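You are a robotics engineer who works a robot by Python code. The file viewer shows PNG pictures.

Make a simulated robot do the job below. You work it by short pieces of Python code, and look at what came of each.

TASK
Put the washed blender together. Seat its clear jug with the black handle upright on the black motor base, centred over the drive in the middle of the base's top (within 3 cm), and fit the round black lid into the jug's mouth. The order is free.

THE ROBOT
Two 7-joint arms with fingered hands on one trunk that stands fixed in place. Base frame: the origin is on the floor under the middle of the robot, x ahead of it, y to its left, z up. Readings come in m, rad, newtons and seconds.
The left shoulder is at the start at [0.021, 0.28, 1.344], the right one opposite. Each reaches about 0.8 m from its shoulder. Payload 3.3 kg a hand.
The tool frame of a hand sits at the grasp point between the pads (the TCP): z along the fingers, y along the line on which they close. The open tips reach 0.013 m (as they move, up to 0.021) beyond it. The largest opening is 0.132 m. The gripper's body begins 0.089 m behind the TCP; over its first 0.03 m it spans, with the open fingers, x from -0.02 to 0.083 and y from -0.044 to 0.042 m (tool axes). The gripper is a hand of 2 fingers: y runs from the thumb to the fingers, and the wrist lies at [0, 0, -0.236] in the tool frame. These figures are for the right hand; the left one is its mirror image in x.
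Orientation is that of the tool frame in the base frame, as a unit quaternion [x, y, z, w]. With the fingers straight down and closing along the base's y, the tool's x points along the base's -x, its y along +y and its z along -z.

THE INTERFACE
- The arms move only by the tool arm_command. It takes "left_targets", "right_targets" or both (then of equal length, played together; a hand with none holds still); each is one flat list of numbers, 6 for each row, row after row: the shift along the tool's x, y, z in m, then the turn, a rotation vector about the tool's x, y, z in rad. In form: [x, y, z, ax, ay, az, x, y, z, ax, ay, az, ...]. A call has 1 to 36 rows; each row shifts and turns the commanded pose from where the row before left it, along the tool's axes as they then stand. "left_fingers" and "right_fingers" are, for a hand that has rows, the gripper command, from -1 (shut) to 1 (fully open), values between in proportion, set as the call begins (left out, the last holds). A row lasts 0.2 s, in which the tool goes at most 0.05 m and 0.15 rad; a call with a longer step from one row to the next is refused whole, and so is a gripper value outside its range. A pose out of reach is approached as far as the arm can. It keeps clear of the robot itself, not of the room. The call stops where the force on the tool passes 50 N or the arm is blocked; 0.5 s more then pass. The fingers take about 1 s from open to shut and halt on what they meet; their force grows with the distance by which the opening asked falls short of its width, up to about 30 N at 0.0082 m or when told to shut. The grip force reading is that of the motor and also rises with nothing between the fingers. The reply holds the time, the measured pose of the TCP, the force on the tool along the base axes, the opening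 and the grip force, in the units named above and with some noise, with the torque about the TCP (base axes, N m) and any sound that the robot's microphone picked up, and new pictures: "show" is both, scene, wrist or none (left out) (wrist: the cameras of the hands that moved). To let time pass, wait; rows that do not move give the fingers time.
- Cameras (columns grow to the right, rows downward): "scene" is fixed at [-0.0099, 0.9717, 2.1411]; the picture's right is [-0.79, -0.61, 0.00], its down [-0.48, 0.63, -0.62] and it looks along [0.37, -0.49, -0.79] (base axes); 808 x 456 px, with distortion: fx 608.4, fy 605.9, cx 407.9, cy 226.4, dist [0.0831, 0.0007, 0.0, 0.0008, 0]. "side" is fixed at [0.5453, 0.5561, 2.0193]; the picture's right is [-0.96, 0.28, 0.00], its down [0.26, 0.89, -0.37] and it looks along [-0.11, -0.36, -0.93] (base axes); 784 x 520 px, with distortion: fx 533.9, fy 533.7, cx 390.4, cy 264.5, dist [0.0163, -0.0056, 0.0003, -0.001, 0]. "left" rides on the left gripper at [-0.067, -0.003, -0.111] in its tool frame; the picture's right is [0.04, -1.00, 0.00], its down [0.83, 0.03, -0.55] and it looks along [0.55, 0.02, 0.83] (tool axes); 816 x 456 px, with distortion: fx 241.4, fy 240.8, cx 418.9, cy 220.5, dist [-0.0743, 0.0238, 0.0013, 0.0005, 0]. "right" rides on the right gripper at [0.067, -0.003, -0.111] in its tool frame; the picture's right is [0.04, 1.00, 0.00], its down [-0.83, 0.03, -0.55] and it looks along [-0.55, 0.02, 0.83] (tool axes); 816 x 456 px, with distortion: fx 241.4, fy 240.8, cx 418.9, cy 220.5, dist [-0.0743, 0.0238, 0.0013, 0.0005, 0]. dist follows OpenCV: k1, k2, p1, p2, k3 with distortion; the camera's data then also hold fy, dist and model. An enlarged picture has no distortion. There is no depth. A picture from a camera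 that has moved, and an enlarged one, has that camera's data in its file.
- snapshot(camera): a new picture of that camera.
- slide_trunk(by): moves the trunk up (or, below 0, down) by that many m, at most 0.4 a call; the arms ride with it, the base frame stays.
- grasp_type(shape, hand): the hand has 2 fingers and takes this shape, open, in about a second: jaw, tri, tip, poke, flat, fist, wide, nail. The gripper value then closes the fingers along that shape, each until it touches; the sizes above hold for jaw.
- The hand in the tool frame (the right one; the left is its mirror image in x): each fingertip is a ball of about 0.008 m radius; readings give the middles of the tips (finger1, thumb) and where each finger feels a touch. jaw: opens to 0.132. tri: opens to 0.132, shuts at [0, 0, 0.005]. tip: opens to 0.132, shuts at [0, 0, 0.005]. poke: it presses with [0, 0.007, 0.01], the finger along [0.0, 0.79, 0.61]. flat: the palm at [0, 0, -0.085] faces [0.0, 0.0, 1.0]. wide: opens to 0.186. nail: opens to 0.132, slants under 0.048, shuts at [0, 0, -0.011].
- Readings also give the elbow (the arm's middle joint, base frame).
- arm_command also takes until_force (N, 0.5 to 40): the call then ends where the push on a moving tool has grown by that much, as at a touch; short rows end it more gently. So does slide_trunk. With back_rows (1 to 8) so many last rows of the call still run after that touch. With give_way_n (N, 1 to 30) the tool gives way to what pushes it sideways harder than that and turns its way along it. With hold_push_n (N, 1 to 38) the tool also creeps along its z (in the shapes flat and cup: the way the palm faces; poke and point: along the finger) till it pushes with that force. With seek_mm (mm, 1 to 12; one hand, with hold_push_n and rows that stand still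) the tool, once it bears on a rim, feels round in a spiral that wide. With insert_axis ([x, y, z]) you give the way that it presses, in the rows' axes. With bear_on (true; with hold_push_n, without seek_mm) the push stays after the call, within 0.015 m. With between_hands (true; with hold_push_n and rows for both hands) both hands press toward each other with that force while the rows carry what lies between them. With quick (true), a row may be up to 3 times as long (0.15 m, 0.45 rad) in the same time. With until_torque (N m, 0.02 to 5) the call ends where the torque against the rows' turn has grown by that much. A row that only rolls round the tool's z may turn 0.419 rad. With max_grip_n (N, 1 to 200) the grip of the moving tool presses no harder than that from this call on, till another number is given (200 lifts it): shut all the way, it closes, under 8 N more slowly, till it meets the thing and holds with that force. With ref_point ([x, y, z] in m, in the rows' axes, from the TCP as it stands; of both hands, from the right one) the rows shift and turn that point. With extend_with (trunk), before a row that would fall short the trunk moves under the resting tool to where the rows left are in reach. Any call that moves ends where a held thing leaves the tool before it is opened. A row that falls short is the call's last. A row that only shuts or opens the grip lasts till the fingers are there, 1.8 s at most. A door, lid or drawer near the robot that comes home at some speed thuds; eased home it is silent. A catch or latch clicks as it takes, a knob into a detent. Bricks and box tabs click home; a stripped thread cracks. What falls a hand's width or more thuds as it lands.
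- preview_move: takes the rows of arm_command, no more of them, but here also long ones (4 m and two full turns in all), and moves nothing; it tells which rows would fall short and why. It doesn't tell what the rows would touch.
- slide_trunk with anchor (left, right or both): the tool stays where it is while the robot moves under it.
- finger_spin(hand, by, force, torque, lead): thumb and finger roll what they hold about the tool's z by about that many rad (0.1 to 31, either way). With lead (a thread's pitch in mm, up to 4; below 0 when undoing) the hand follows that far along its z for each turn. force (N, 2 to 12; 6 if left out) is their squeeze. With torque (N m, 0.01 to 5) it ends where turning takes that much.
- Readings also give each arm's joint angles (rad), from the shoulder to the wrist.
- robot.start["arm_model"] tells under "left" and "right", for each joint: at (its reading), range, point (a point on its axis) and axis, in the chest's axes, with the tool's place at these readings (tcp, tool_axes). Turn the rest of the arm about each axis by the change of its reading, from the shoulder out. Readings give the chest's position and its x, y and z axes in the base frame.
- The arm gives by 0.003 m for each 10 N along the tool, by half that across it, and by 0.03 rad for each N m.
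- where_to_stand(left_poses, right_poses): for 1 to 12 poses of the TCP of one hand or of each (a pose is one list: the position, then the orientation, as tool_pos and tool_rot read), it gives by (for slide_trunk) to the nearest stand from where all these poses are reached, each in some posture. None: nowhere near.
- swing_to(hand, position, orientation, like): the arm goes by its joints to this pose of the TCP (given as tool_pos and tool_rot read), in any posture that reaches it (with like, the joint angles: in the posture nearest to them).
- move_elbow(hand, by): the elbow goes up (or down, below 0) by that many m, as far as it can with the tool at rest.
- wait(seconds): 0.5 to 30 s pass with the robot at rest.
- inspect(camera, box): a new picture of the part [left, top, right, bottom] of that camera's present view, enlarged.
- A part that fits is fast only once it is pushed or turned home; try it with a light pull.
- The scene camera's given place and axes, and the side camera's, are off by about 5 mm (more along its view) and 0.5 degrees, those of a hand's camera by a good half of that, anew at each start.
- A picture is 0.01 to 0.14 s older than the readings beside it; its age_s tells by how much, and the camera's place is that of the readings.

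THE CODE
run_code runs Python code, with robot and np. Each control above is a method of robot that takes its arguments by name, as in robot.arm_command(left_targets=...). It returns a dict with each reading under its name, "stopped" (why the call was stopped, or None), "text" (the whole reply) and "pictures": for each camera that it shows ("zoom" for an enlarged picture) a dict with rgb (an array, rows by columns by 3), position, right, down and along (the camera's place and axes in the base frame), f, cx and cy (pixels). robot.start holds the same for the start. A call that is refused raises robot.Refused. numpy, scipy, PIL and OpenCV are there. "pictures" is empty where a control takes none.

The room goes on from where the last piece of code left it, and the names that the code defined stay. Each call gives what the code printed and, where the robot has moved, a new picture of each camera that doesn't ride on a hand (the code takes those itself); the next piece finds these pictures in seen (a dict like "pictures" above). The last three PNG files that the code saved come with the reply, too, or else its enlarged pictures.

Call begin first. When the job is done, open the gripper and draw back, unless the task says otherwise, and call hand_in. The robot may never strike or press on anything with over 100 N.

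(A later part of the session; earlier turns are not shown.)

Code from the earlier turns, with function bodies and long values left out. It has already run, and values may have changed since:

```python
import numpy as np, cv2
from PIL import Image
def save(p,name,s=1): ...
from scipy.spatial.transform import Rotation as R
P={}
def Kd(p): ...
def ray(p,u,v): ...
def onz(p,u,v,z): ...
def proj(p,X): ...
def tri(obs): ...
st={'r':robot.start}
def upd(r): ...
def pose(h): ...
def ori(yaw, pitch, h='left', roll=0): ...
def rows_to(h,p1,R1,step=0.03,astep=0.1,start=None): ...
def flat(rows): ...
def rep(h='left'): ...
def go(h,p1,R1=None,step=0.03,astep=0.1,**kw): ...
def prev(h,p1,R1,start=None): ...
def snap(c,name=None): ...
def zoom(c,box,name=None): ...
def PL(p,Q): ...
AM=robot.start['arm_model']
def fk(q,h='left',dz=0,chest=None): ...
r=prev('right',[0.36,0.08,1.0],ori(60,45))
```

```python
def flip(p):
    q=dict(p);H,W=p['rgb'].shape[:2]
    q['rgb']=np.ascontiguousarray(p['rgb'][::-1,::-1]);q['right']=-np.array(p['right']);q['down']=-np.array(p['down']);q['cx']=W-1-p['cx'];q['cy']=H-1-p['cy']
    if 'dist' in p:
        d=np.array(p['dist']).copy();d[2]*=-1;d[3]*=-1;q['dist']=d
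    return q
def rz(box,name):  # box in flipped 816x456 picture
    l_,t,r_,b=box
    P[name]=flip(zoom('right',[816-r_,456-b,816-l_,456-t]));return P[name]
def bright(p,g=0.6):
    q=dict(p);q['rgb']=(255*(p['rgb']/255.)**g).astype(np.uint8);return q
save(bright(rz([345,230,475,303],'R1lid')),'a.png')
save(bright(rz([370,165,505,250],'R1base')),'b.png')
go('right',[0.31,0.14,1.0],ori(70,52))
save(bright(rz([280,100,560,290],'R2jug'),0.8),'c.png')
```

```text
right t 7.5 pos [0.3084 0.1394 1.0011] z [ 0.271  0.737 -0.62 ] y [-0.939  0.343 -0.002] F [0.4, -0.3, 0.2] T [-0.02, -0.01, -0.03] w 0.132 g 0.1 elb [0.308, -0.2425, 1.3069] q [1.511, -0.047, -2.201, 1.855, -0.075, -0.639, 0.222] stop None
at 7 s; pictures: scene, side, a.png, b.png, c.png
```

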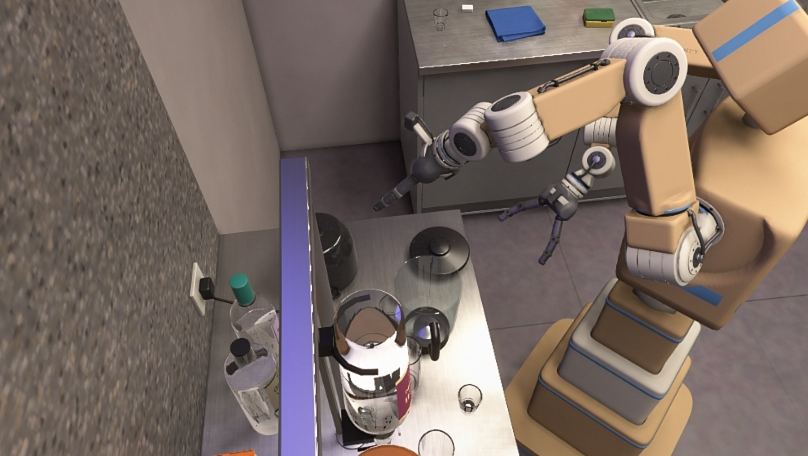

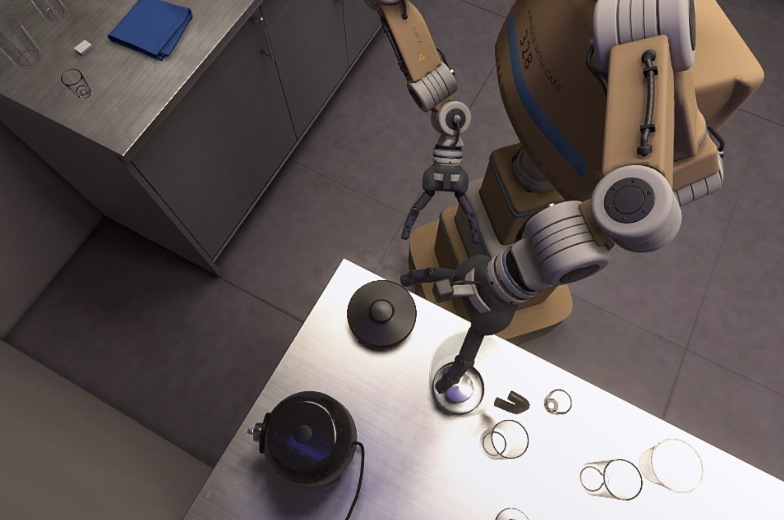

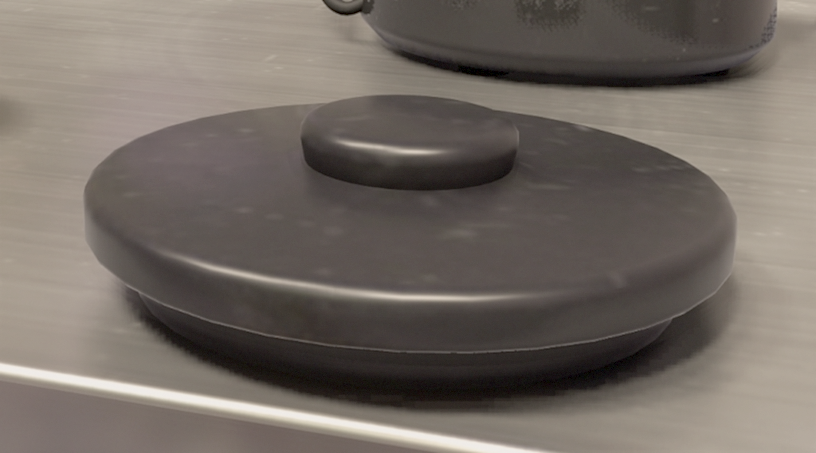

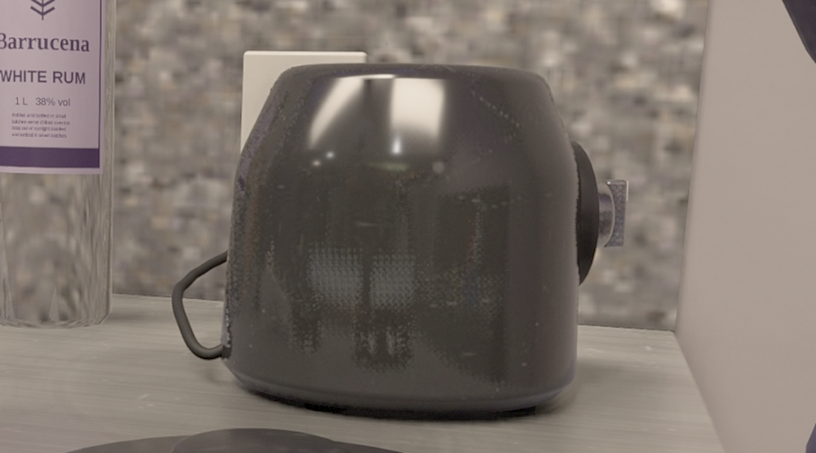

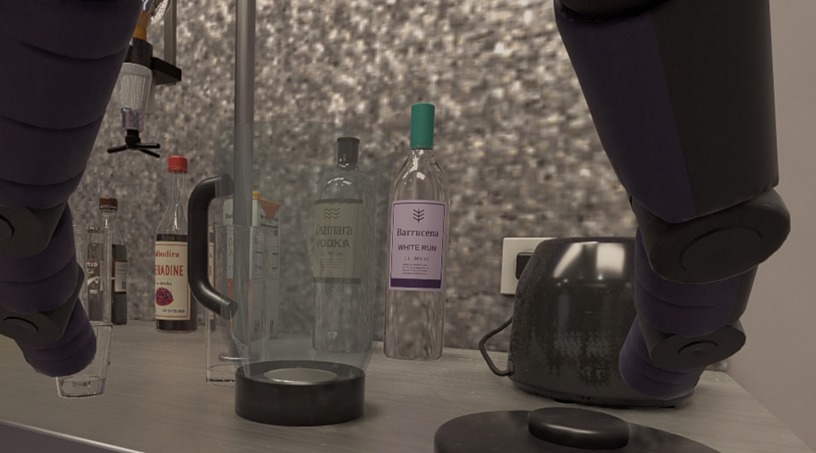

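```python
def axis_meas(p,u,v,c):
    # closest approach of ray to the vertical axis through c: (signed radius, z)
    o,w=ray(p,u,v); t=np.dot(np.array(c[:2])-o[:2],w[:2])/np.dot(w[:2],w[:2]); X=o+t*w
    d=X[:2]-c[:2]; s=np.sign(w[1]*d[0]-w[0]*d[1]); return round(float(s*np.linalg.norm(d)),4),round(float(X[2]),4)
def front(p,u,v,c,r):
    o,w=ray(p,u,v); d=o[:2]-np.array(c[:2]);a=w[:2]@w[:2];b=2*d@w[:2];cc=d@d-r*r
    t=(-b-np.sqrt(b*b-4*a*cc))/(2*a); return (o+t*w).round(4)
k,e=tri([(P['L1lid'],411,224),(P['R1lid'],410,118),(P['R0z'],232,225),(P['R2jug'],579,416)]);print(k,e)
for n,(u,v) in dict(lidL=(85,205),lidR=(737,232),knL=(301,132),knR=(519,138),plugL=(140,295),plugR=(670,322)).items(): print(n,axis_meas(P['R1lid'],u,v,k))
for n,(u,v,r) in dict(kntop=(410,150,.022),knbot=(410,190,.022),flange_top=(410,297,.066),flange_bot=(410,352,.068),plugbot=(410,390,.058)).items(): print(n,front(P['R1lid'],u,v,k,r))
print('corner',tri([(P['L1'],830/1.5,286/1.5),(flip(P['R1']),789/1.5,477/1.5),(P['R0z'],110,237)]))
j,e=tri([(P['R2jug'],300,374),(P['L0z'],346,172),(P['R0z'],404,146),(P['L1'],609/1.5,389/1.5)]);print('jug',j,e)
for n,(u,v) in dict(colLb=(235,410),colRb=(365,413),colLt=(235,370),colRt=(365,372),rimL=(219,126),rimR=(392,130),midR=(380,300),midL=(226,300),hout=(187,205),htop=(220,175),hbot=(232,320)).items(): print(n,axis_meas(P['R2jug'],u,v,j))
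b=np.array([0.668,0.444,1.05])
for n,(u,v) in dict(tL=(280,70),tR=(545,76),top=(412,64),bL=(222,360),bR=(577,380),feet=(400,416)).items(): print(n,axis_meas(P['R1base'],u,v,b))
save(bright(rz([310,140,440,215],'R2rim'),0.8),'a.png')
save(bright(rz([310,205,440,285],'R2bot'),0.8),'b.png')
```

```text
[0.4689 0.2428 0.9499] [0.0038, 0.0015, 0.0018, 0.0016]
lidL (-0.0707, 0.9309)
lidR (0.0739, 0.9323)
knL (-0.0229, 0.9459)
knR (0.0259, 0.9469)
plugL (-0.0585, 0.9088)
plugR (0.0615, 0.9092)
kntop [0.4587 0.2233 0.9485]
knbot [0.459  0.2231 0.9397]
flange_top [0.4363 0.1854 0.9329]
flange_bot [0.4356 0.1835 0.923 ]
plugbot [0.4413 0.1918 0.911 ]
corner (array([0.5135, 0.0921, 0.9093]), [0.0022, 0.0015, 0.0018])
jug [0.3677 0.4366 0.936 ] [0.0051, 0.0045, 0.0072, 0.0032]
colLb (-0.0473, 0.9125)
colRb (0.0546, 0.9118)
colLt (-0.0479, 0.9438)
colRt (0.0534, 0.9445)
rimL (-0.0626, 1.125)
rimR (0.0668, 1.1293)
midR (0.0628, 1.0013)
midL (-0.0555, 0.9976)
hout (-0.0844, 1.066)
htop (-0.0613, 1.0898)
hbot (-0.0508, 0.9824)
tL (-0.0598, 1.0591)
tR (0.0594, 1.0592)
top (0.0003, 1.0634)
bL (-0.0817, 0.9229)
bR (0.0846, 0.9235)
feet (0.0049, 0.8986)
at 7 s; pictures: a.png, b.png
```

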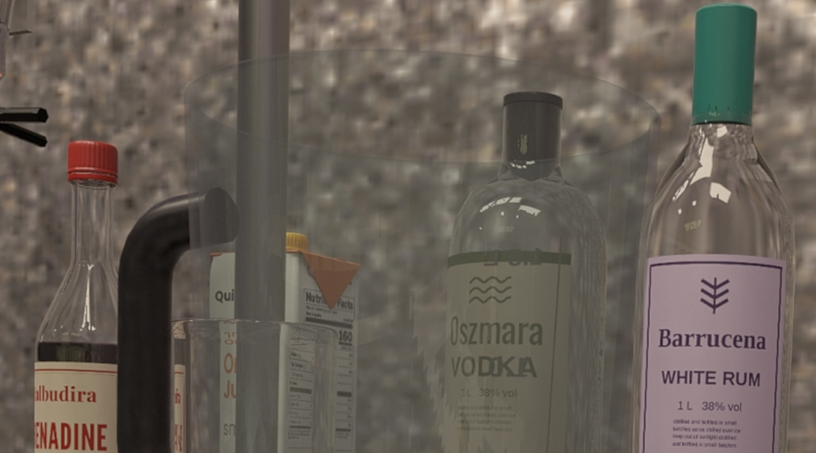

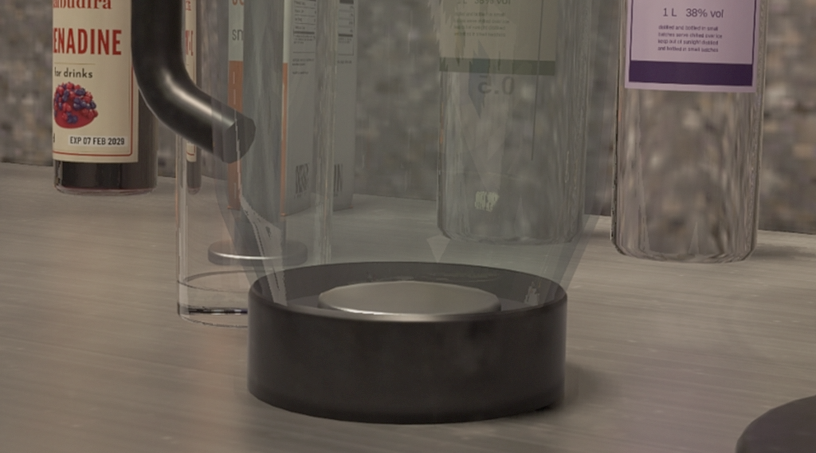

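```python
go('right',[0.30,0.05,1.0],ori(55,50))
r=prev('left',[0.469,0.243,1.2],ori(0,0))
p0=pose('left')
rows=rows_to('left',[0.44,0.25,1.24],ori(0,5),.05,.15)+rows_to('left',[0.469,0.243,1.05],ori(0,0),.05,.15,start=(np.array([0.44,0.25,1.24]),ori(0,5)))+rows_to('left',[0.469,0.243,0.93],ori(0,0),.05,.15,start=(np.array([0.469,0.243,1.05]),ori(0,0)))
r=robot.preview_move(left_targets=flat(rows));print(r['text'])
```

```text
right t 8.7 pos [0.3017 0.0518 0.9986] z [ 0.437  0.632 -0.64 ] y [-0.819  0.573  0.007] F [0.5, -0.9, 0.0] T [0.01, 0.02, -0.02] w 0.132 g 0.1 elb [0.31, -0.3066, 1.2857] q [1.436, 0.164, -2.213, 2.157, -0.068, -1.011, 0.232] stop None
left hand would fall short: row 5 (row 5: the arm would meet the robot's body; short by 0.034 m and 0.105 rad; another posture of the arm reaches the last pose; with extend_with the robot looks for a place from which the rows are in reach)
left fingertips at the last pose, as now bent (base frame): [[0.469, 0.319, 1.196], [0.469, 0.17, 1.196]]
left hand would fall short: row 4, 5, 6, 7, 8, 9, 10, 11 (row 4: the arm would meet the robot's body; short by 0.035 m and 0.105 rad; another posture of the arm reaches the last pose; with extend_with the robot looks for a place from which the rows are in reach)
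left fingertips at the last pose, as now bent (base frame): [[0.469, 0.318, 0.926], [0.469, 0.169, 0.926]]
at 9 s; pictures: scene, side
```

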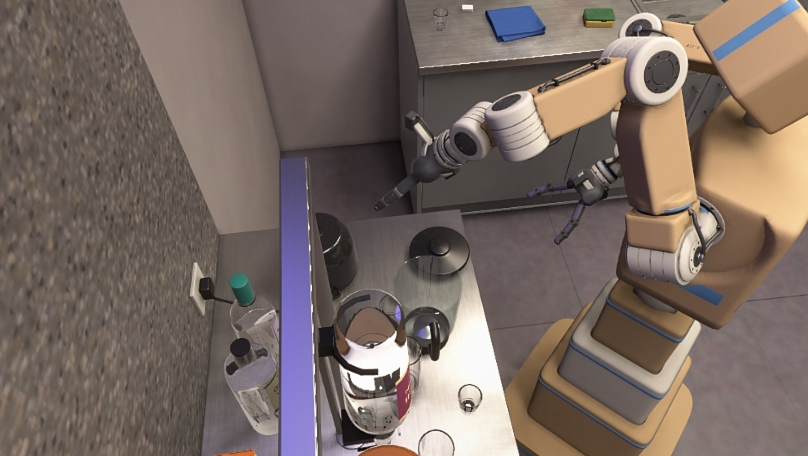

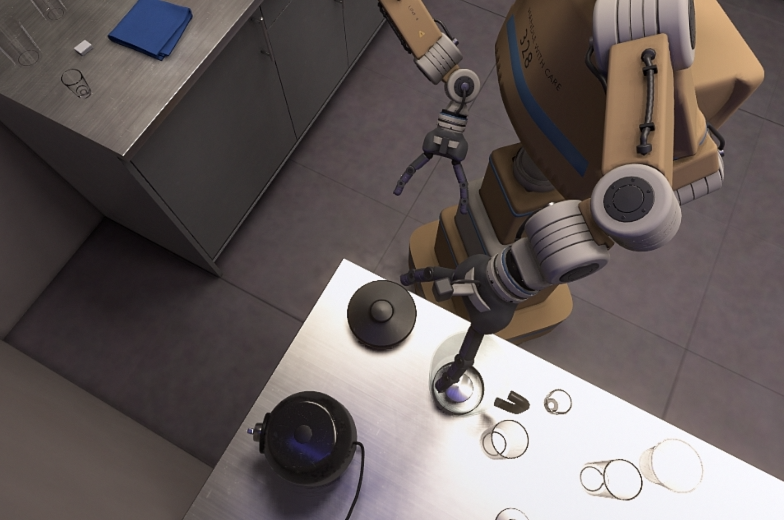

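```python
from scipy.optimize import least_squares
def iks(p,Q,h='left',dz=0,n=40,seed=0,q0=None):
    rg=np.array(AM[h]['range']);rng=np.random.default_rng(seed);out=[]
    Qm=Q.as_matrix()
    for i in range(n):
        s=rng.uniform(rg[:,0]+.05,rg[:,1]-.05) if q0 is None else np.clip(np.array(q0),rg[:,0]+.02,rg[:,1]-.02)
        def f(q):
            pts,Rt=fk(q,h,dz)
            return np.r_[pts[7]-p,0.15*(Rt-Qm).ravel(),0.0003*(q-s)]
        r=least_squares(f,s,bounds=(rg[:,0]+.01,rg[:,1]-.01),max_nfev=40)
        if np.linalg.norm(r.fun[:12])<0.002: out.append((r.x,fk(r.x,h,dz)[0]))
        if q0 is not None: break
    return out
import time
for nm,p,Q in [('lid',[0.469,0.243,0.93],ori(0,0)),('lidhi',[0.469,0.243,1.2],ori(0,0)),('overjug',[0.366,0.435,1.14],ori(0,0))]:
    t=time.time();o=iks(np.array(p),Q,n=20);print(nm,time.time()-t)
    for q,pts in sorted(o,key=lambda a:a[0][2]): print('  ',q.round(2),'elb',pts[3].round(2))
```

```text
lid 1.8654170036315918
   [ 1.53  0.29 -2.04  1.07 -1.12  0.19 -2.31] elb [0.31 0.34 1.32]
   [ 1.43  0.31 -1.81  0.99 -1.26  0.04 -2.43] elb [0.3  0.34 1.3 ]
   [ 1.37  0.31 -1.63  0.94 -1.36 -0.09 -2.52] elb [0.3  0.34 1.28]
   [ 1.36  0.31 -1.61  0.93 -1.36 -0.1  -2.53] elb [0.3  0.34 1.28]
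   [ 1.29  0.3  -1.42  0.87 -1.44 -0.24 -2.61] elb [0.3  0.34 1.27]
   [ 1.28  0.3  -1.38  0.86 -1.46 -0.27 -2.62] elb [0.3  0.34 1.26]
   [ 1.28  0.3  -1.38  0.86 -1.46 -0.28 -2.62] elb [0.3  0.34 1.26]
   [ 0.6  -0.02 -0.19  1.27  0.31 -1.87  1.44] elb [0.21 0.27 1.12]
   [ 0.73 -0.11  0.37  1.04 -1.18 -1.92  2.52] elb [0.23 0.26 1.14]
   [ 1.72 -0.33  2.56  1.21  0.7   0.42 -1.  ] elb [0.3  0.2  1.36]
lidhi 1.2593843936920166
   [ 2.26  0.19 -2.38  1.24 -1.2   0.84 -2.21] elb [0.26 0.32 1.51]
   [ 2.16  0.23 -2.15  1.13 -1.46  0.7  -2.37] elb [0.27 0.32 1.49]
   [ 2.16  0.23 -2.15  1.13 -1.46  0.7  -2.37] elb [0.27 0.32 1.49]
   [ 2.16  0.23 -2.15  1.13 -1.46  0.7  -2.37] elb [0.27 0.32 1.49]
   [ 2.32 -0.3   2.56  1.28  1.1   0.87 -0.83] elb [0.25 0.21 1.52]
overjug 1.7365219593048096
   [ 2.3   0.96 -2.25  1.72 -1.46  0.38 -2.5 ] elb [0.17 0.5  1.45]
   [ 2.3   0.96 -2.25  1.72 -1.46  0.38 -2.5 ] elb [0.17 0.5  1.45]
   [-0.55  2.45  0.24  1.81 -0.89  0.58 -2.32] elb [0.17 0.46 1.52]
   [-0.56  2.42  0.31  1.8  -0.96  0.56 -2.35] elb [0.16 0.47 1.52]
   [-0.62  2.33  0.46  1.78 -1.12  0.52 -2.4 ] elb [0.17 0.48 1.5 ]
   [-0.64  2.32  0.49  1.78 -1.15  0.51 -2.41] elb [0.17 0.48 1.49]
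   [-0.72  2.25  0.68  1.75 -1.31  0.45 -2.46] elb [0.17 0.5  1.47]
   [ 2.14 -0.19  1.95  1.77  1.2   0.49 -1.57] elb [0.27 0.25 1.49]
   [ 2.47  0.03  2.49  1.85  0.47  0.65 -1.82] elb [0.22 0.31 1.56]
at 9 s; pictures: none, as the robot has not moved
```

```python
J=np.array([0.366,0.435]);B=np.array([0.668,0.444])
for yaw in [65,70,75,80]:
    for pit in [75,82,90]:
        print(yaw,pit,[robot.where_to_stand(left_poses=[PL([*J,z],ori(yaw,pit))])['text'] for z in (1.03,1.07,1.12)])
for dz in [0.1,0,-0.1,-0.2]:
  for nm,p,Q in [('jug70',[*J,1.06],ori(70,88)),('base',[*B,1.215],ori(15,88))]:
    o=iks(np.array(p),Q,n=12,dz=dz);print(nm,dz)
    for q,pts in sorted(o,key=lambda a:a[0][2]): print('  ',q.round(2),'elb',pts[3].round(2))
```

```text
65 75 ['by: 0.1', 'by: 0.1', 'by: None']
65 82 ['by: 0.1', 'by: 0.1', 'by: None']
65 90 ['by: None', 'by: None', 'by: None']
70 75 ['by: None', 'by: None', 'by: None']
70 82 ['by: None', 'by: None', 'by: None']
70 90 ['by: None', 'by: None', 'by: None']
75 75 ['by: None', 'by: None', 'by: None']
75 82 ['by: None', 'by: None', 'by: None']
75 90 ['by: 0.1', 'by: None', 'by: None']
80 75 ['by: None', 'by: None', 'by: None']
80 82 ['by: None', 'by: None', 'by: None']
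80 90 ['by: 0.1', 'by: None', 'by: None']
jug70 0.1
   [ 0.13 -0.39  0.12  1.2   1.23  0.44  1.69] elb [0.08 0.17 1.18]
base 0.1
   [ 1.49  0.67 -2.5   1.22  0.6  -0.92 -2.72] elb [0.26 0.45 1.4 ]
   [ 1.49  0.67 -2.5   1.22  0.6  -0.92 -2.72] elb [0.26 0.45 1.4 ]
   [ 1.39  0.72 -2.3   1.21  0.64 -0.85 -2.89] elb [0.25 0.46 1.38]
   [ 1.33  0.74 -2.18  1.21  0.66 -0.81 -2.99] elb [0.24 0.46 1.37]
   [ 1.33  0.74 -2.18  1.21  0.66 -0.81 -2.99] elb [0.24 0.46 1.37]
   [ 1.01  0.78 -1.58  1.21  0.65 -0.62  2.89] elb [0.21 0.46 1.32]
   [ 0.48  0.35 -0.2   1.27  0.25 -0.27  1.93] elb [0.17 0.37 1.21]
   [ 1.51 -0.18  2.56  1.22 -0.62 -0.89 -0.42] elb [0.31 0.24 1.4 ]
   [ 1.51 -0.18  2.56  1.22 -0.62 -0.89 -0.42] elb [0.31 0.24 1.4 ]
jug70 0
   [ 0.04 -0.33 -0.16  1.71  1.34  0.23  1.28] elb [0.06 0.18 1.07]
   [ 0.03 -0.39 -0.08  1.72  1.24  0.27  1.25] elb [0.06 0.17 1.07]
base 0
   [ 1.82  0.78 -2.51  1.49  0.37 -0.93 -2.7 ] elb [0.24 0.47 1.37]
   [ 1.8   0.8  -2.48  1.49  0.38 -0.92 -2.74] elb [0.24 0.47 1.37]
   [ 1.65  0.88 -2.21  1.49  0.41 -0.87 -2.96] elb [0.23 0.49 1.34]
   [ 1.62  0.89 -2.16  1.49  0.42 -0.87 -2.99] elb [0.22 0.49 1.34]
   [ 1.62  0.89 -2.16  1.49  0.42 -0.87 -2.99] elb [0.22 0.49 1.34]
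   [ 1.22  0.93 -1.55  1.49  0.42 -0.78  2.92] elb [0.21 0.5  1.27]
   [ 1.85 -0.22  2.56  1.49 -0.37 -0.93 -0.62] elb [0.31 0.23 1.4 ]
   [ 1.85 -0.22  2.56  1.49 -0.37 -0.93 -0.62] elb [0.31 0.23 1.4 ]
jug70 -0.1
   [ 0.12 -0.39 -0.22  2.07  1.31  0.19  0.83] elb [0.08 0.16 0.98]
base -0.1
   [ 2.01  0.9  -2.28  1.6   0.   -0.86 -2.7 ] elb [0.21 0.49 1.31]
   [ 1.87  0.96 -2.06  1.6   0.01 -0.86 -2.85] elb [0.21 0.5  1.28]
   [ 1.82  0.97 -1.99  1.6   0.01 -0.86 -2.9 ] elb [0.2  0.5  1.28]
   [ 1.71  0.99 -1.83  1.6   0.01 -0.86 -2.99] elb [0.2  0.51 1.26]
   [ 1.07  0.91 -0.9   1.6   0.03 -0.85  2.73] elb [0.2  0.5  1.16]
   [-1.06  2.28  0.74  1.6  -0.   -0.86 -2.61] elb [0.21 0.49 1.32]
   [ 1.1  -0.39  0.94  1.6   0.   -0.82  0.6 ] elb [0.28 0.19 1.13]
   [ 2.14 -0.22  2.52  1.6  -0.04 -0.83 -0.91] elb [0.28 0.23 1.38]
jug70 -0.2
   [ 0.38 -0.39 -0.32  2.27  1.43  0.16  0.38] elb [0.15 0.16 0.91]
base -0.2
   [ 2.32  0.81 -2.36  1.55 -0.34 -0.7  -2.43] elb [0.19 0.48 1.27]
   [ 2.01  0.94 -1.84  1.54 -0.4  -0.77 -2.75] elb [0.2  0.5  1.22]
   [ 1.95  0.95 -1.75  1.54 -0.41 -0.78 -2.8 ] elb [0.2  0.5  1.21]
   [ 1.72  0.97 -1.41  1.54 -0.42 -0.82 -2.99] elb [0.21 0.5  1.17]
   [ 1.72  0.97 -1.41  1.54 -0.42 -0.82 -2.99] elb [0.21 0.5  1.17]
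   [ 1.28  0.85 -0.72  1.54 -0.39 -0.92  2.84] elb [0.23 0.48 1.1 ]
   [-0.84  2.32  0.81  1.55 -0.35 -0.7  -2.45] elb [0.19 0.48 1.27]
   [ 1.4  -0.39  0.92  1.54  0.42 -0.88  0.24] elb [0.3  0.19 1.11]
   [ 2.29 -0.29  2.32  1.55  0.22 -0.63 -0.94] elb [0.25 0.21 1.31]
at 9 s; pictures: scene, side
```

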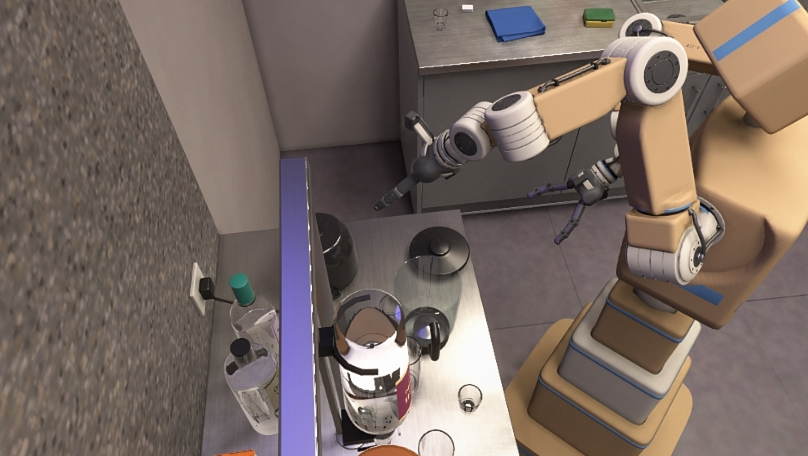

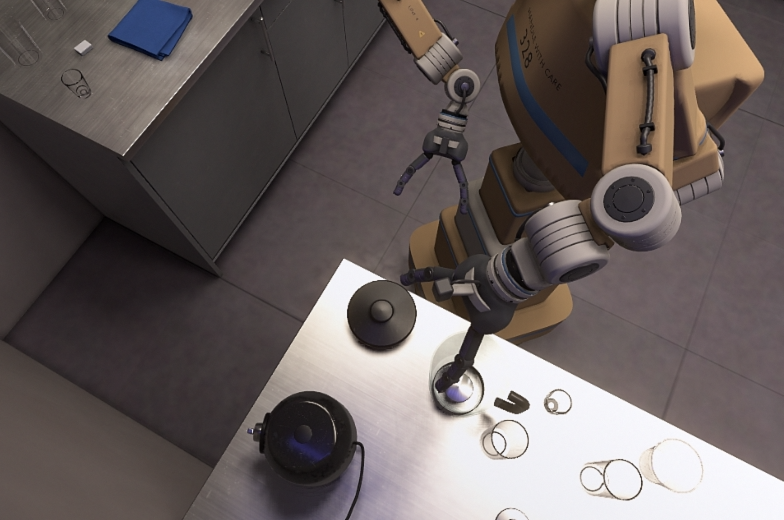

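```python
ims=[]
def fingers(h,v,n=1,**kw):
    r=upd(robot.arm_command(**{h+'_targets':[0.]*(6*n),h+'_fingers':v},**kw)); print(h,'w',r[h+'_gripper_width'],'g',r[h+'_grip_force'],r[h+'_fingertips'],r['stopped']); return r
def handview():
    p=zoom('side',[375,100,505,230]); pos,Q=pose('right')
    ys=np.linspace(-.12,.12,400);zs=np.linspace(-.16,.04,334)
    Y,Zz=np.meshgrid(ys,zs);X=pos+Q.apply(np.stack([0*Y,Y,Zz],-1).reshape(-1,3))
    uv=proj(p,X).reshape(334,400,2).astype(np.float32)
    im=cv2.remap(bright(p,0.6)['rgb'],uv[...,0],uv[...,1],cv2.INTER_LINEAR)
    for y in np.arange(-.12,.121,.02): cv2.line(im,(int((y+.12)/.0006),0),(int((y+.12)/.0006),334),(0,255,0) if abs(y)<1e-6 else (150,190,150),1)
    for z_ in np.arange(-.16,.041,.02): cv2.line(im,(0,int((z_+.16)/.0006)),(400,int((z_+.16)/.0006)),(0,255,0) if abs(z_)<1e-6 else (150,190,150),1)
    return im
ims.append(handview())
r=upd(robot.grasp_type(shape='wide',hand='right'));print(r['right_gripper_width'],r['right_fingertips']);ims.append(handview())
fingers('right',0.56,3);ims.append(handview())
fingers('right',0.42,3);ims.append(handview())
Image.fromarray(np.vstack([np.hstack(ims[:2]),np.hstack(ims[2:])])).resize((1200,1002),Image.LANCZOS).save('a.png')
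```

```text
0.1862 [[-0.0005, 0.1019, -0.0119], [-0.0005, -0.1018, -0.0146]]
right w 0.1424 g 0.1 [[-0.0004, 0.0814, 0.0019], [-0.0002, -0.0812, 0.0003]] None
right w 0.1318 g 0.1 [[0.0003, 0.0723, 0.0051], [0.0002, -0.0746, 0.0049]] None
at 13 s; pictures: scene, side, a.png
```

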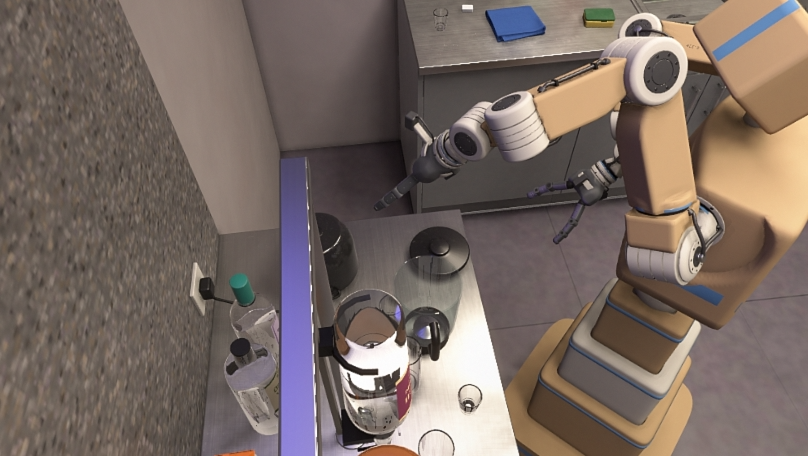

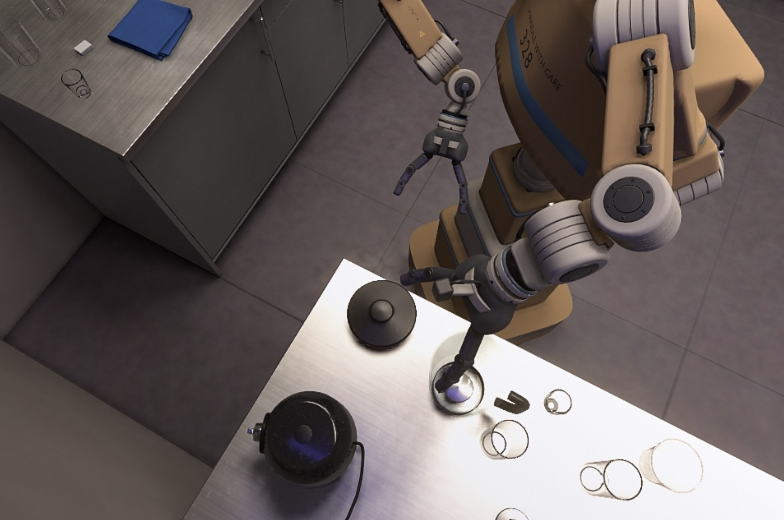

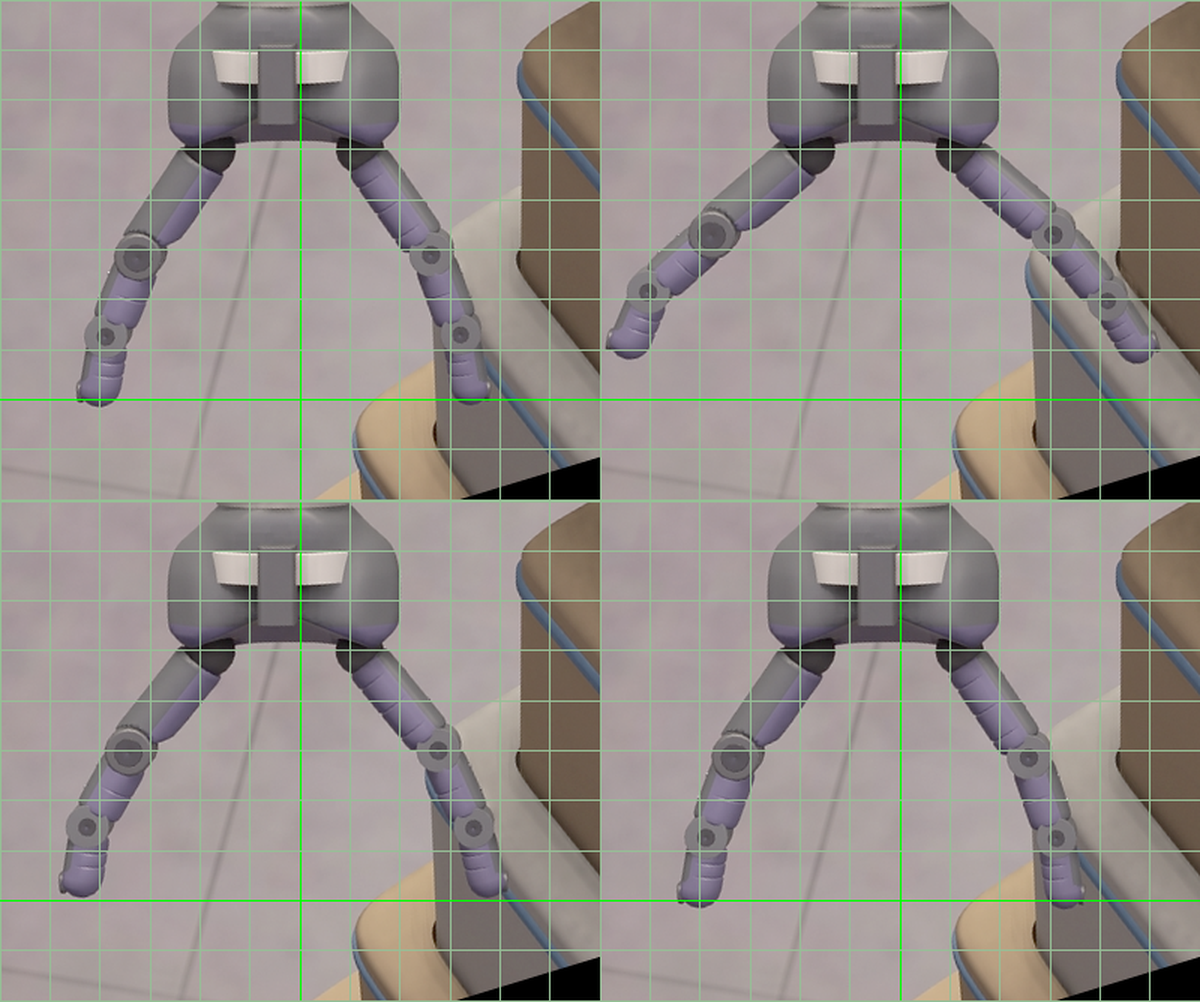

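```python
W=np.array([st['r']['left_joint angles'],[2.3,-0.1,2.0,1.0,0.4,0,-1.5],[1.9,0.0,1.0,0.6,0,0,-1.5],[1.6,0.1,0,0.6,0,0,-1.6],[1.75,0.25,-1.2,0.6,0,0,-1.8],[2.2,0.25,-2.3,0.9,-0.4,0.3,-2.0],[2.45,0.25,-2.38,1.4,-1.1,0.8,-2.2]])
for a,b in zip(W[:-1],W[1:]):
    for t in (0,.5):
        pts,Rt=fk(a+(b-a)*t); print((a+(b-a)*t).round(2),'elb',pts[3].round(2),'wr',pts[5].round(2),'tcp',pts[7].round(2))
pts,Rt=fk(W[-1]);print(pts[[3,5,7]].round(2),Rt.round(2))
F1=flip(P['R1'])
print('back corner',tri([(P['L1'],543/1.5,35/1.5),(F1,735/1.5,341/1.5)]))
print('rum top',tri([(P['L1'],172/1.5,141/1.5),(F1,554/1.5,175/1.5)]))
print('handle outer',onz(P['L0z'],250,306,1.075), onz(P['side_jug'],571,345,1.075))
print('highball top',tri([(P['L0z'],191,237),(P['R0z'],621,153),(P['L1'],496/1.5,442/1.5)]))
for dz in [0.13,0]:
  for yaw in (0,20):
    o=iks(np.array([*J,1.105]),ori(yaw,75),n=12,dz=dz);print(yaw,dz)
    for q,pts in sorted(o,key=lambda a:a[0][2]): print('  ',q.round(2),'elb',pts[3].round(2))
```

```text
[ 2.66 -0.3   2.03  1.87  1.15  0.34 -1.54] elb [0.17 0.22 1.59] wr [0.31 0.4  1.53] tcp [0.45 0.4  1.34]
[ 2.48 -0.2   2.01  1.43  0.77  0.17 -1.52] elb [0.21 0.25 1.56] wr [0.39 0.43 1.55] tcp [0.56 0.51 1.41]
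[ 2.3 -0.1  2.   1.   0.4  0.  -1.5] elb [0.25 0.28 1.53] wr [0.46 0.43 1.57] tcp [0.66 0.55 1.53]
[ 2.1  -0.05  1.5   0.8   0.2   0.   -1.5 ] elb [0.27 0.29 1.49] wr [0.46 0.45 1.6 ] tcp [0.62 0.62 1.65]
[ 1.9  0.   1.   0.6  0.   0.  -1.5] elb [0.29 0.3  1.45] wr [0.5  0.41 1.59] tcp [0.66 0.52 1.72]
[ 1.75  0.05  0.5   0.6   0.    0.   -1.55] elb [0.3  0.31 1.42] wr [0.51 0.38 1.57] tcp [0.68 0.45 1.72]
[ 1.6  0.1  0.   0.6  0.   0.  -1.6] elb [0.31 0.31 1.38] wr [0.54 0.33 1.51] tcp [0.73 0.35 1.65]
[ 1.68  0.18 -0.6   0.6   0.    0.   -1.7 ] elb [0.31 0.31 1.39] wr [0.54 0.28 1.52] tcp [0.74 0.24 1.65]
[ 1.75  0.25 -1.2   0.6   0.    0.   -1.8 ] elb [0.3  0.33 1.4 ] wr [0.55 0.27 1.49] tcp [0.76 0.2  1.58]
[ 1.98  0.25 -1.75  0.75 -0.2   0.15 -1.9 ] elb [0.29 0.32 1.45] wr [0.53 0.23 1.51] tcp [0.73 0.1  1.51]
[ 2.2   0.25 -2.3   0.9  -0.4   0.3  -2.  ] elb [0.27 0.33 1.5 ] wr [0.52 0.26 1.5 ] tcp [0.72 0.18 1.39]
[ 2.33  0.25 -2.34  1.15 -0.75  0.55 -2.1 ] elb [0.25 0.33 1.52] wr [0.48 0.24 1.49] tcp [0.61 0.2  1.3 ]
[[0.22 0.33 1.55]
 [0.44 0.24 1.49]
 [0.47 0.24 1.25]] [[-0.98  0.11  0.14]
 [ 0.11  0.99 -0.01]
 [-0.14  0.   -0.99]]
back corner (array([0.958 , 0.527 , 0.9056]), [0.0082, 0.0082])
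rum top (array([0.5876, 0.6985, 1.2426]), [0.0038, 0.0038])
handle outer [0.28250013 0.51910559 1.075     ] [0.28151776 0.51012613 1.075     ]
highball top (array([0.3301, 0.5611, 1.0501]), [0.0009, 0.0028, 0.002])
0 0.13
   [-0.68  0.83 -0.16  1.93  0.46 -0.04  2.28] elb [-0.08  0.49  1.3 ]
   [ 0.03 -0.23  1.4   1.83 -1.41 -0.33  1.6 ] elb [0.03 0.24 1.18]
   [ 0.06 -0.24  1.45  1.82 -1.46 -0.35  1.59] elb [0.04 0.24 1.18]
20 0.13
   [ 1.24  0.73 -2.56  2.   -0.99 -2.   -1.13] elb [0.23 0.46 1.38]
   [ 1.24  0.73 -2.56  2.   -0.99 -2.   -1.13] elb [0.23 0.46 1.38]
   [ 1.24  0.73 -2.56  2.   -0.99 -2.   -1.13] elb [0.23 0.46 1.38]
   [ 1.24  0.73 -2.56  2.   -0.99 -2.   -1.13] elb [0.23 0.46 1.38]
   [-0.57  0.29 -0.03  2.03  0.45 -0.24  1.84] elb [-0.11  0.36  1.22]
   [ 1.24 -0.06  2.56  2.    0.99 -2.   -1.79] elb [0.29 0.28 1.35]
0 0
   [-0.97  0.84  0.4   2.38  0.17 -0.34  2.42] elb [-0.12  0.5   1.22]
   [-0.18  0.03  1.14  2.37 -1.32 -0.36  2.37] elb [-0.02  0.31  1.05]
20 0
   [ 1.71  1.07 -2.56  2.5  -1.02 -1.93 -1.48] elb [0.18 0.53 1.34]
   [ 1.71  1.07 -2.56  2.5  -1.02 -1.93 -1.48] elb [0.18 0.53 1.34]
   [ 1.55  1.16 -2.32  2.5  -1.15 -1.92 -1.49] elb [0.16 0.54 1.32]
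   [ 1.54  1.16 -2.3   2.5  -1.16 -1.92 -1.49] elb [0.16 0.54 1.32]
   [-0.55  0.18  0.22  2.5   0.21 -0.72  1.76] elb [-0.1   0.34  1.09]
   [-0.17 -0.39  0.94  2.5  -0.82 -0.7   1.89] elb [-0.01  0.19  1.07]
at 13 s; pictures: none, as the robot has not moved
```

```python
def swingq(q,h='left'):
    pts,Rt=fk(q,h)
    r=upd(robot.swing_to(hand=h,position=[float(x) for x in pts[7]],orientation=[float(x) for x in R.from_matrix(Rt).as_quat()],like=[float(x) for x in q]));rep(h)
    return r
W[1,4]=0.7;W[2,4]=0.4
for q in W[1:]:
    try: r=swingq(q)
    except robot.Refused as e: print('refused',e);break
    if r['stopped'] or np.abs(np.array(r['left_joint angles'])-q).max()>0.5: print('off plan');break
```

```text
left t 14.9 pos [0.673  0.4827 1.4697] z [ 0.898  0.273 -0.344] y [-0.023  0.812  0.584] F [0.1, -0.5, 0.1] T [0.03, 0.03, 0.01] w 0.1319 g 0.1 elb [0.2483, 0.2684, 1.5262] q [2.306, -0.12, 1.97, 1.025, 0.721, -0.021, -1.487] stop None
left t 17.4 pos [0.6748 0.5763 1.6137] z [0.735 0.649 0.196] y [-0.028 -0.261  0.965] F [-0.8, -0.7, 0.1] T [0.05, 0.02, 0.01] w 0.1319 g 0.0 elb [0.2606, 0.3006, 1.5071] q [2.232, 0.007, 2.351, 0.686, -0.25, 0.066, -2.768] stop None
off plan
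at 17 s; pictures: scene, side
```

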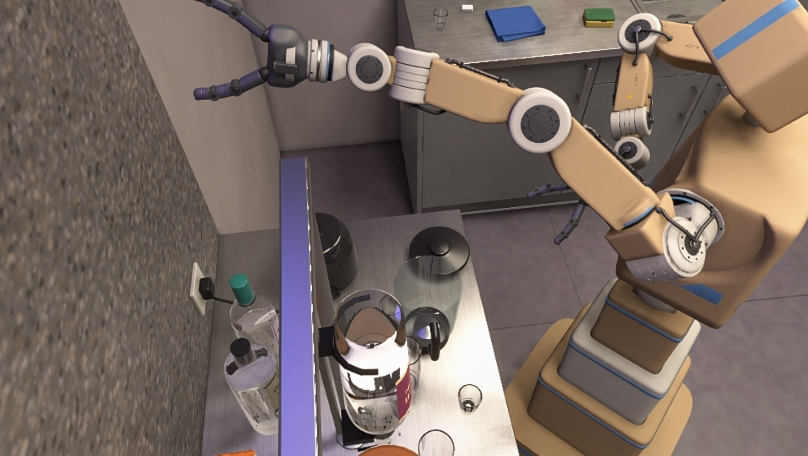

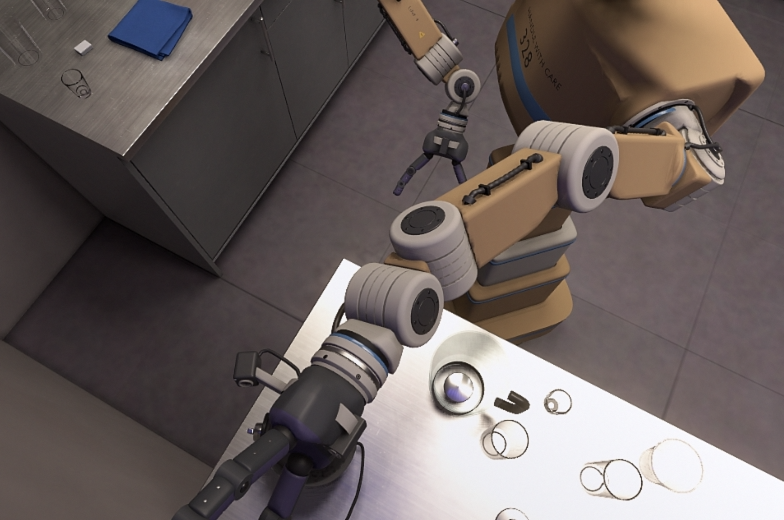

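```python
print(r['text'])
try:
    r=swingq([1.6,0.2,-0.3,0.7,0,-0.2,-1.6]);print(r['text'][:300])
except robot.Refused as e: print('refused',e)
```

```text
clock: 17.4
left_tool_pos: [0.6748, 0.5763, 1.6137]
left_tool_rot: [0.311, 0.552, 0.73, 0.254]
left_force: [-0.8, -0.7, 0.1]
left_ft_torque: [0.05, 0.02, 0.01]
left_gripper_width: 0.1319
left_grip_force: 0.0
left_shape: jaw
left_fingertips: [[0.0006, 0.0744, 0.0046], [-0.0001, -0.0748, 0.0044]]
left_joint angles: [2.232, 0.007, 2.351, 0.686, -0.25, 0.066, -2.768]
left_elbow: [0.2606, 0.3006, 1.5071]
right_tool_pos: [0.3015, 0.0523, 0.9985]
right_tool_rot: [-0.418, 0.804, 0.198, 0.373]
right_force: [-0.4, 1.2, -0.1]
right_ft_torque: [0.01, -0.04, 0.0]
right_gripper_width: 0.1317
right_grip_force: 0.0
right_shape: wide
right_fingertips: [[0.0, 0.0744, 0.0053], [0.0002, -0.0746, 0.0049]]
right_joint angles: [1.429, 0.161, -2.222, 2.154, -0.047, -1.014, 0.213]
right_elbow: [0.3072, -0.3052, 1.285]
trunk travel left (down, up): [-0.625, 0.136]
chest position: [0.0057, 0.0021, 1.3426]
chest axes: [[1.0, 0.0, -0.0073], [0.0, 1.0, -0.001], [0.0073, 0.001, 1.0]]
left t 23.5 pos [0.7412 0.3379 1.6414] z [0.875 0.036 0.482] y [ 0.211 -0.926 -0.313] F [0.0, 0.5, 0.4] T [0.02, 0.03, 0.03] w 0.1319 g 0.0 elb [0.2719, 0.3771, 1.462] q [2.053, 0.417, -2.025, 0.733, 0.206, -0.394, -0.037] stop None
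clock: 23.5
left_tool_pos: [0.7412, 0.3379, 1.6414]
left_tool_rot: [0.502, -0.082, 0.843, -0.174]
left_force: [0.0, 0.5, 0.4]
left_ft_torque: [0.02, 0.03, 0.03]
left_gripper_width: 0.1319
left_grip_force: 0.0
left_shape: jaw
left_fingertips: [[0.0006, 0.0744, 0.0046], [-0.0001, -0.0748, 0.0044]]
lef
at 24 s; pictures: scene, side
```

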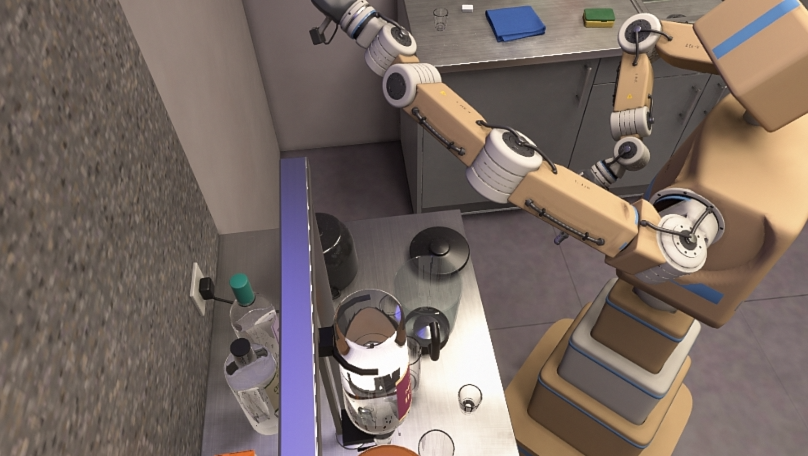

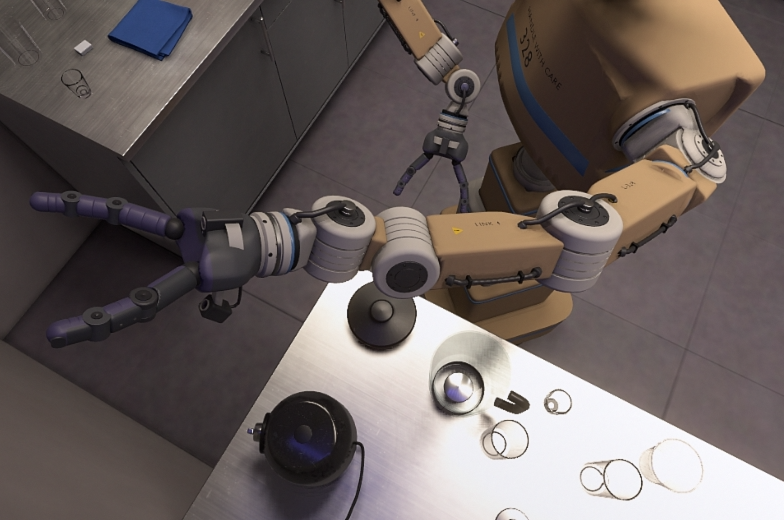

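```python
def path_rows(h,wps,step=.05,astep=.15):
    s=pose(h);rows=[]
    for p,Q in wps:
        rows+=rows_to(h,p,Q,step,astep,start=s);s=(np.array(p,float),Q)
    return rows
def pv(h,wps):
    rows=path_rows(h,wps,0.08,0.25); r=robot.preview_move(**{h+'_targets':flat(rows)});print(len(rows),r['text']);return r
K=np.array([0.469,0.243])
for yaw in (180,210,235):
    pv('left',[([0.52,0.26,1.3],ori(yaw,-20)),([*K,1.15],ori(yaw,0)),([*K,0.955],ori(yaw,0)),([*K,1.2],ori(yaw,0)),([*J,1.2],ori(yaw,0)),([*J,1.16],ori(yaw,0))])
```

```text
21 every row is in reach
left fingertips at the last pose, as now bent (base frame): [[0.364, 0.362, 1.156], [0.364, 0.511, 1.157]]
21 every row is in reach
left fingertips at the last pose, as now bent (base frame): [[0.401, 0.373, 1.156], [0.327, 0.502, 1.157]]
21 left hand would fall short: row 8 (row 8: joint 3, 5 at its end (1 is at the shoulder); short by 0.024 m and 0.122 rad; another posture of the arm reaches the last pose; with extend_with the robot looks for a place from which the rows are in reach)
left fingertips at the last pose, as now bent (base frame): [[0.425, 0.394, 1.156], [0.303, 0.479, 1.156]]
at 24 s; pictures: scene, side
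```

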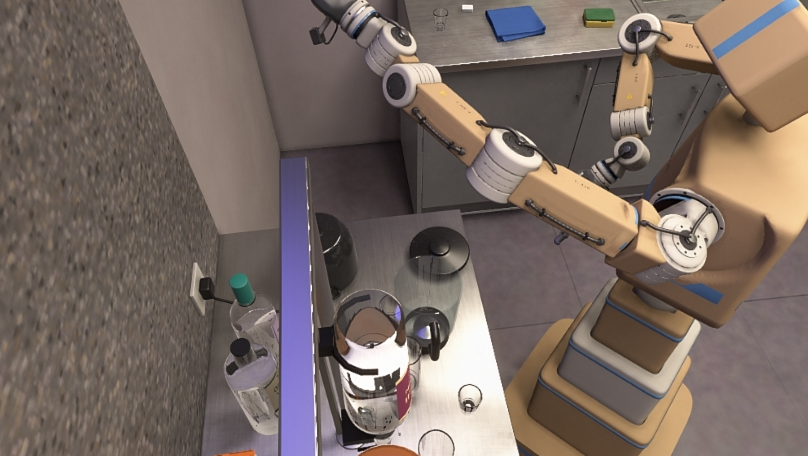

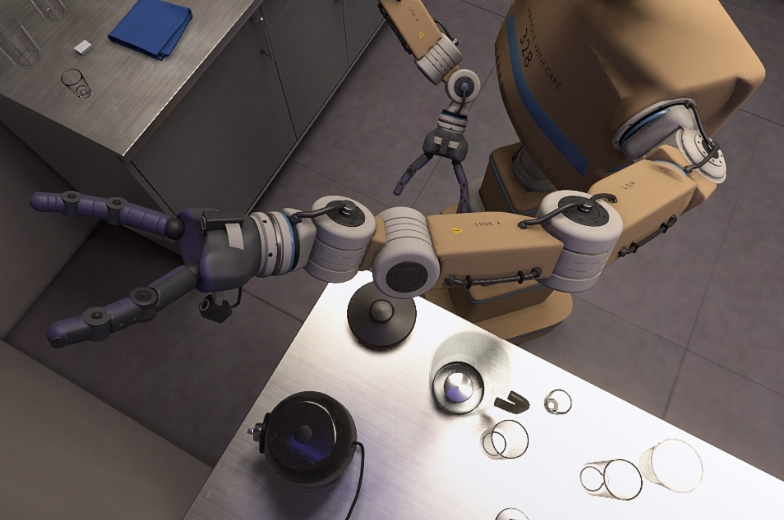

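```python
QY=ori(210,0)
go('left',[0.52,0.28,1.33],ori(210,-20),0.04,0.12)
go('left',[0.40,0.38,1.24],QY)
go('left',[*J,1.19],QY)
save(snap('left','L2'),'a.png',1.5)
save(zoom('left',[270,60,570,330],'L2z'),'b.png',1.5)
```

```text
left t 27.8 pos [0.5183 0.2816 1.3304] z [ 0.292  0.176 -0.94 ] y [ 0.5   -0.866 -0.007] F [0.6, 0.2, 0.0] T [-0.02, 0.01, 0.0] w 0.1319 g 0.1 elb [0.2317, 0.2827, 1.5487] q [2.41, 0.084, -2.342, 0.941, -1.482, 0.703, 1.134] stop None
left t 30.2 pos [0.4007 0.3793 1.2405] z [ 0.002 -0.006 -1.   ] y [ 0.499 -0.867  0.006] F [0.2, 0.2, -0.2] T [0.0, 0.02, 0.01] w 0.1319 g 0.0 elb [0.1824, 0.4234, 1.5409] q [2.548, 0.574, -2.485, 1.552, -1.34, 0.771, 1.216] stop None
left t 31.4 pos [0.3656 0.4347 1.1888] z [ 0.002 -0.006 -1.   ] y [ 0.497 -0.868  0.006] F [0.8, -0.7, -0.2] T [0.01, 0.0, -0.02] w 0.1319 g 0.0 elb [0.1523, 0.4777, 1.5084] q [2.581, 0.815, -2.557, 1.724, -1.328, 0.59, 1.176] stop None
at 31 s; pictures: scene, side, a.png, b.png
```

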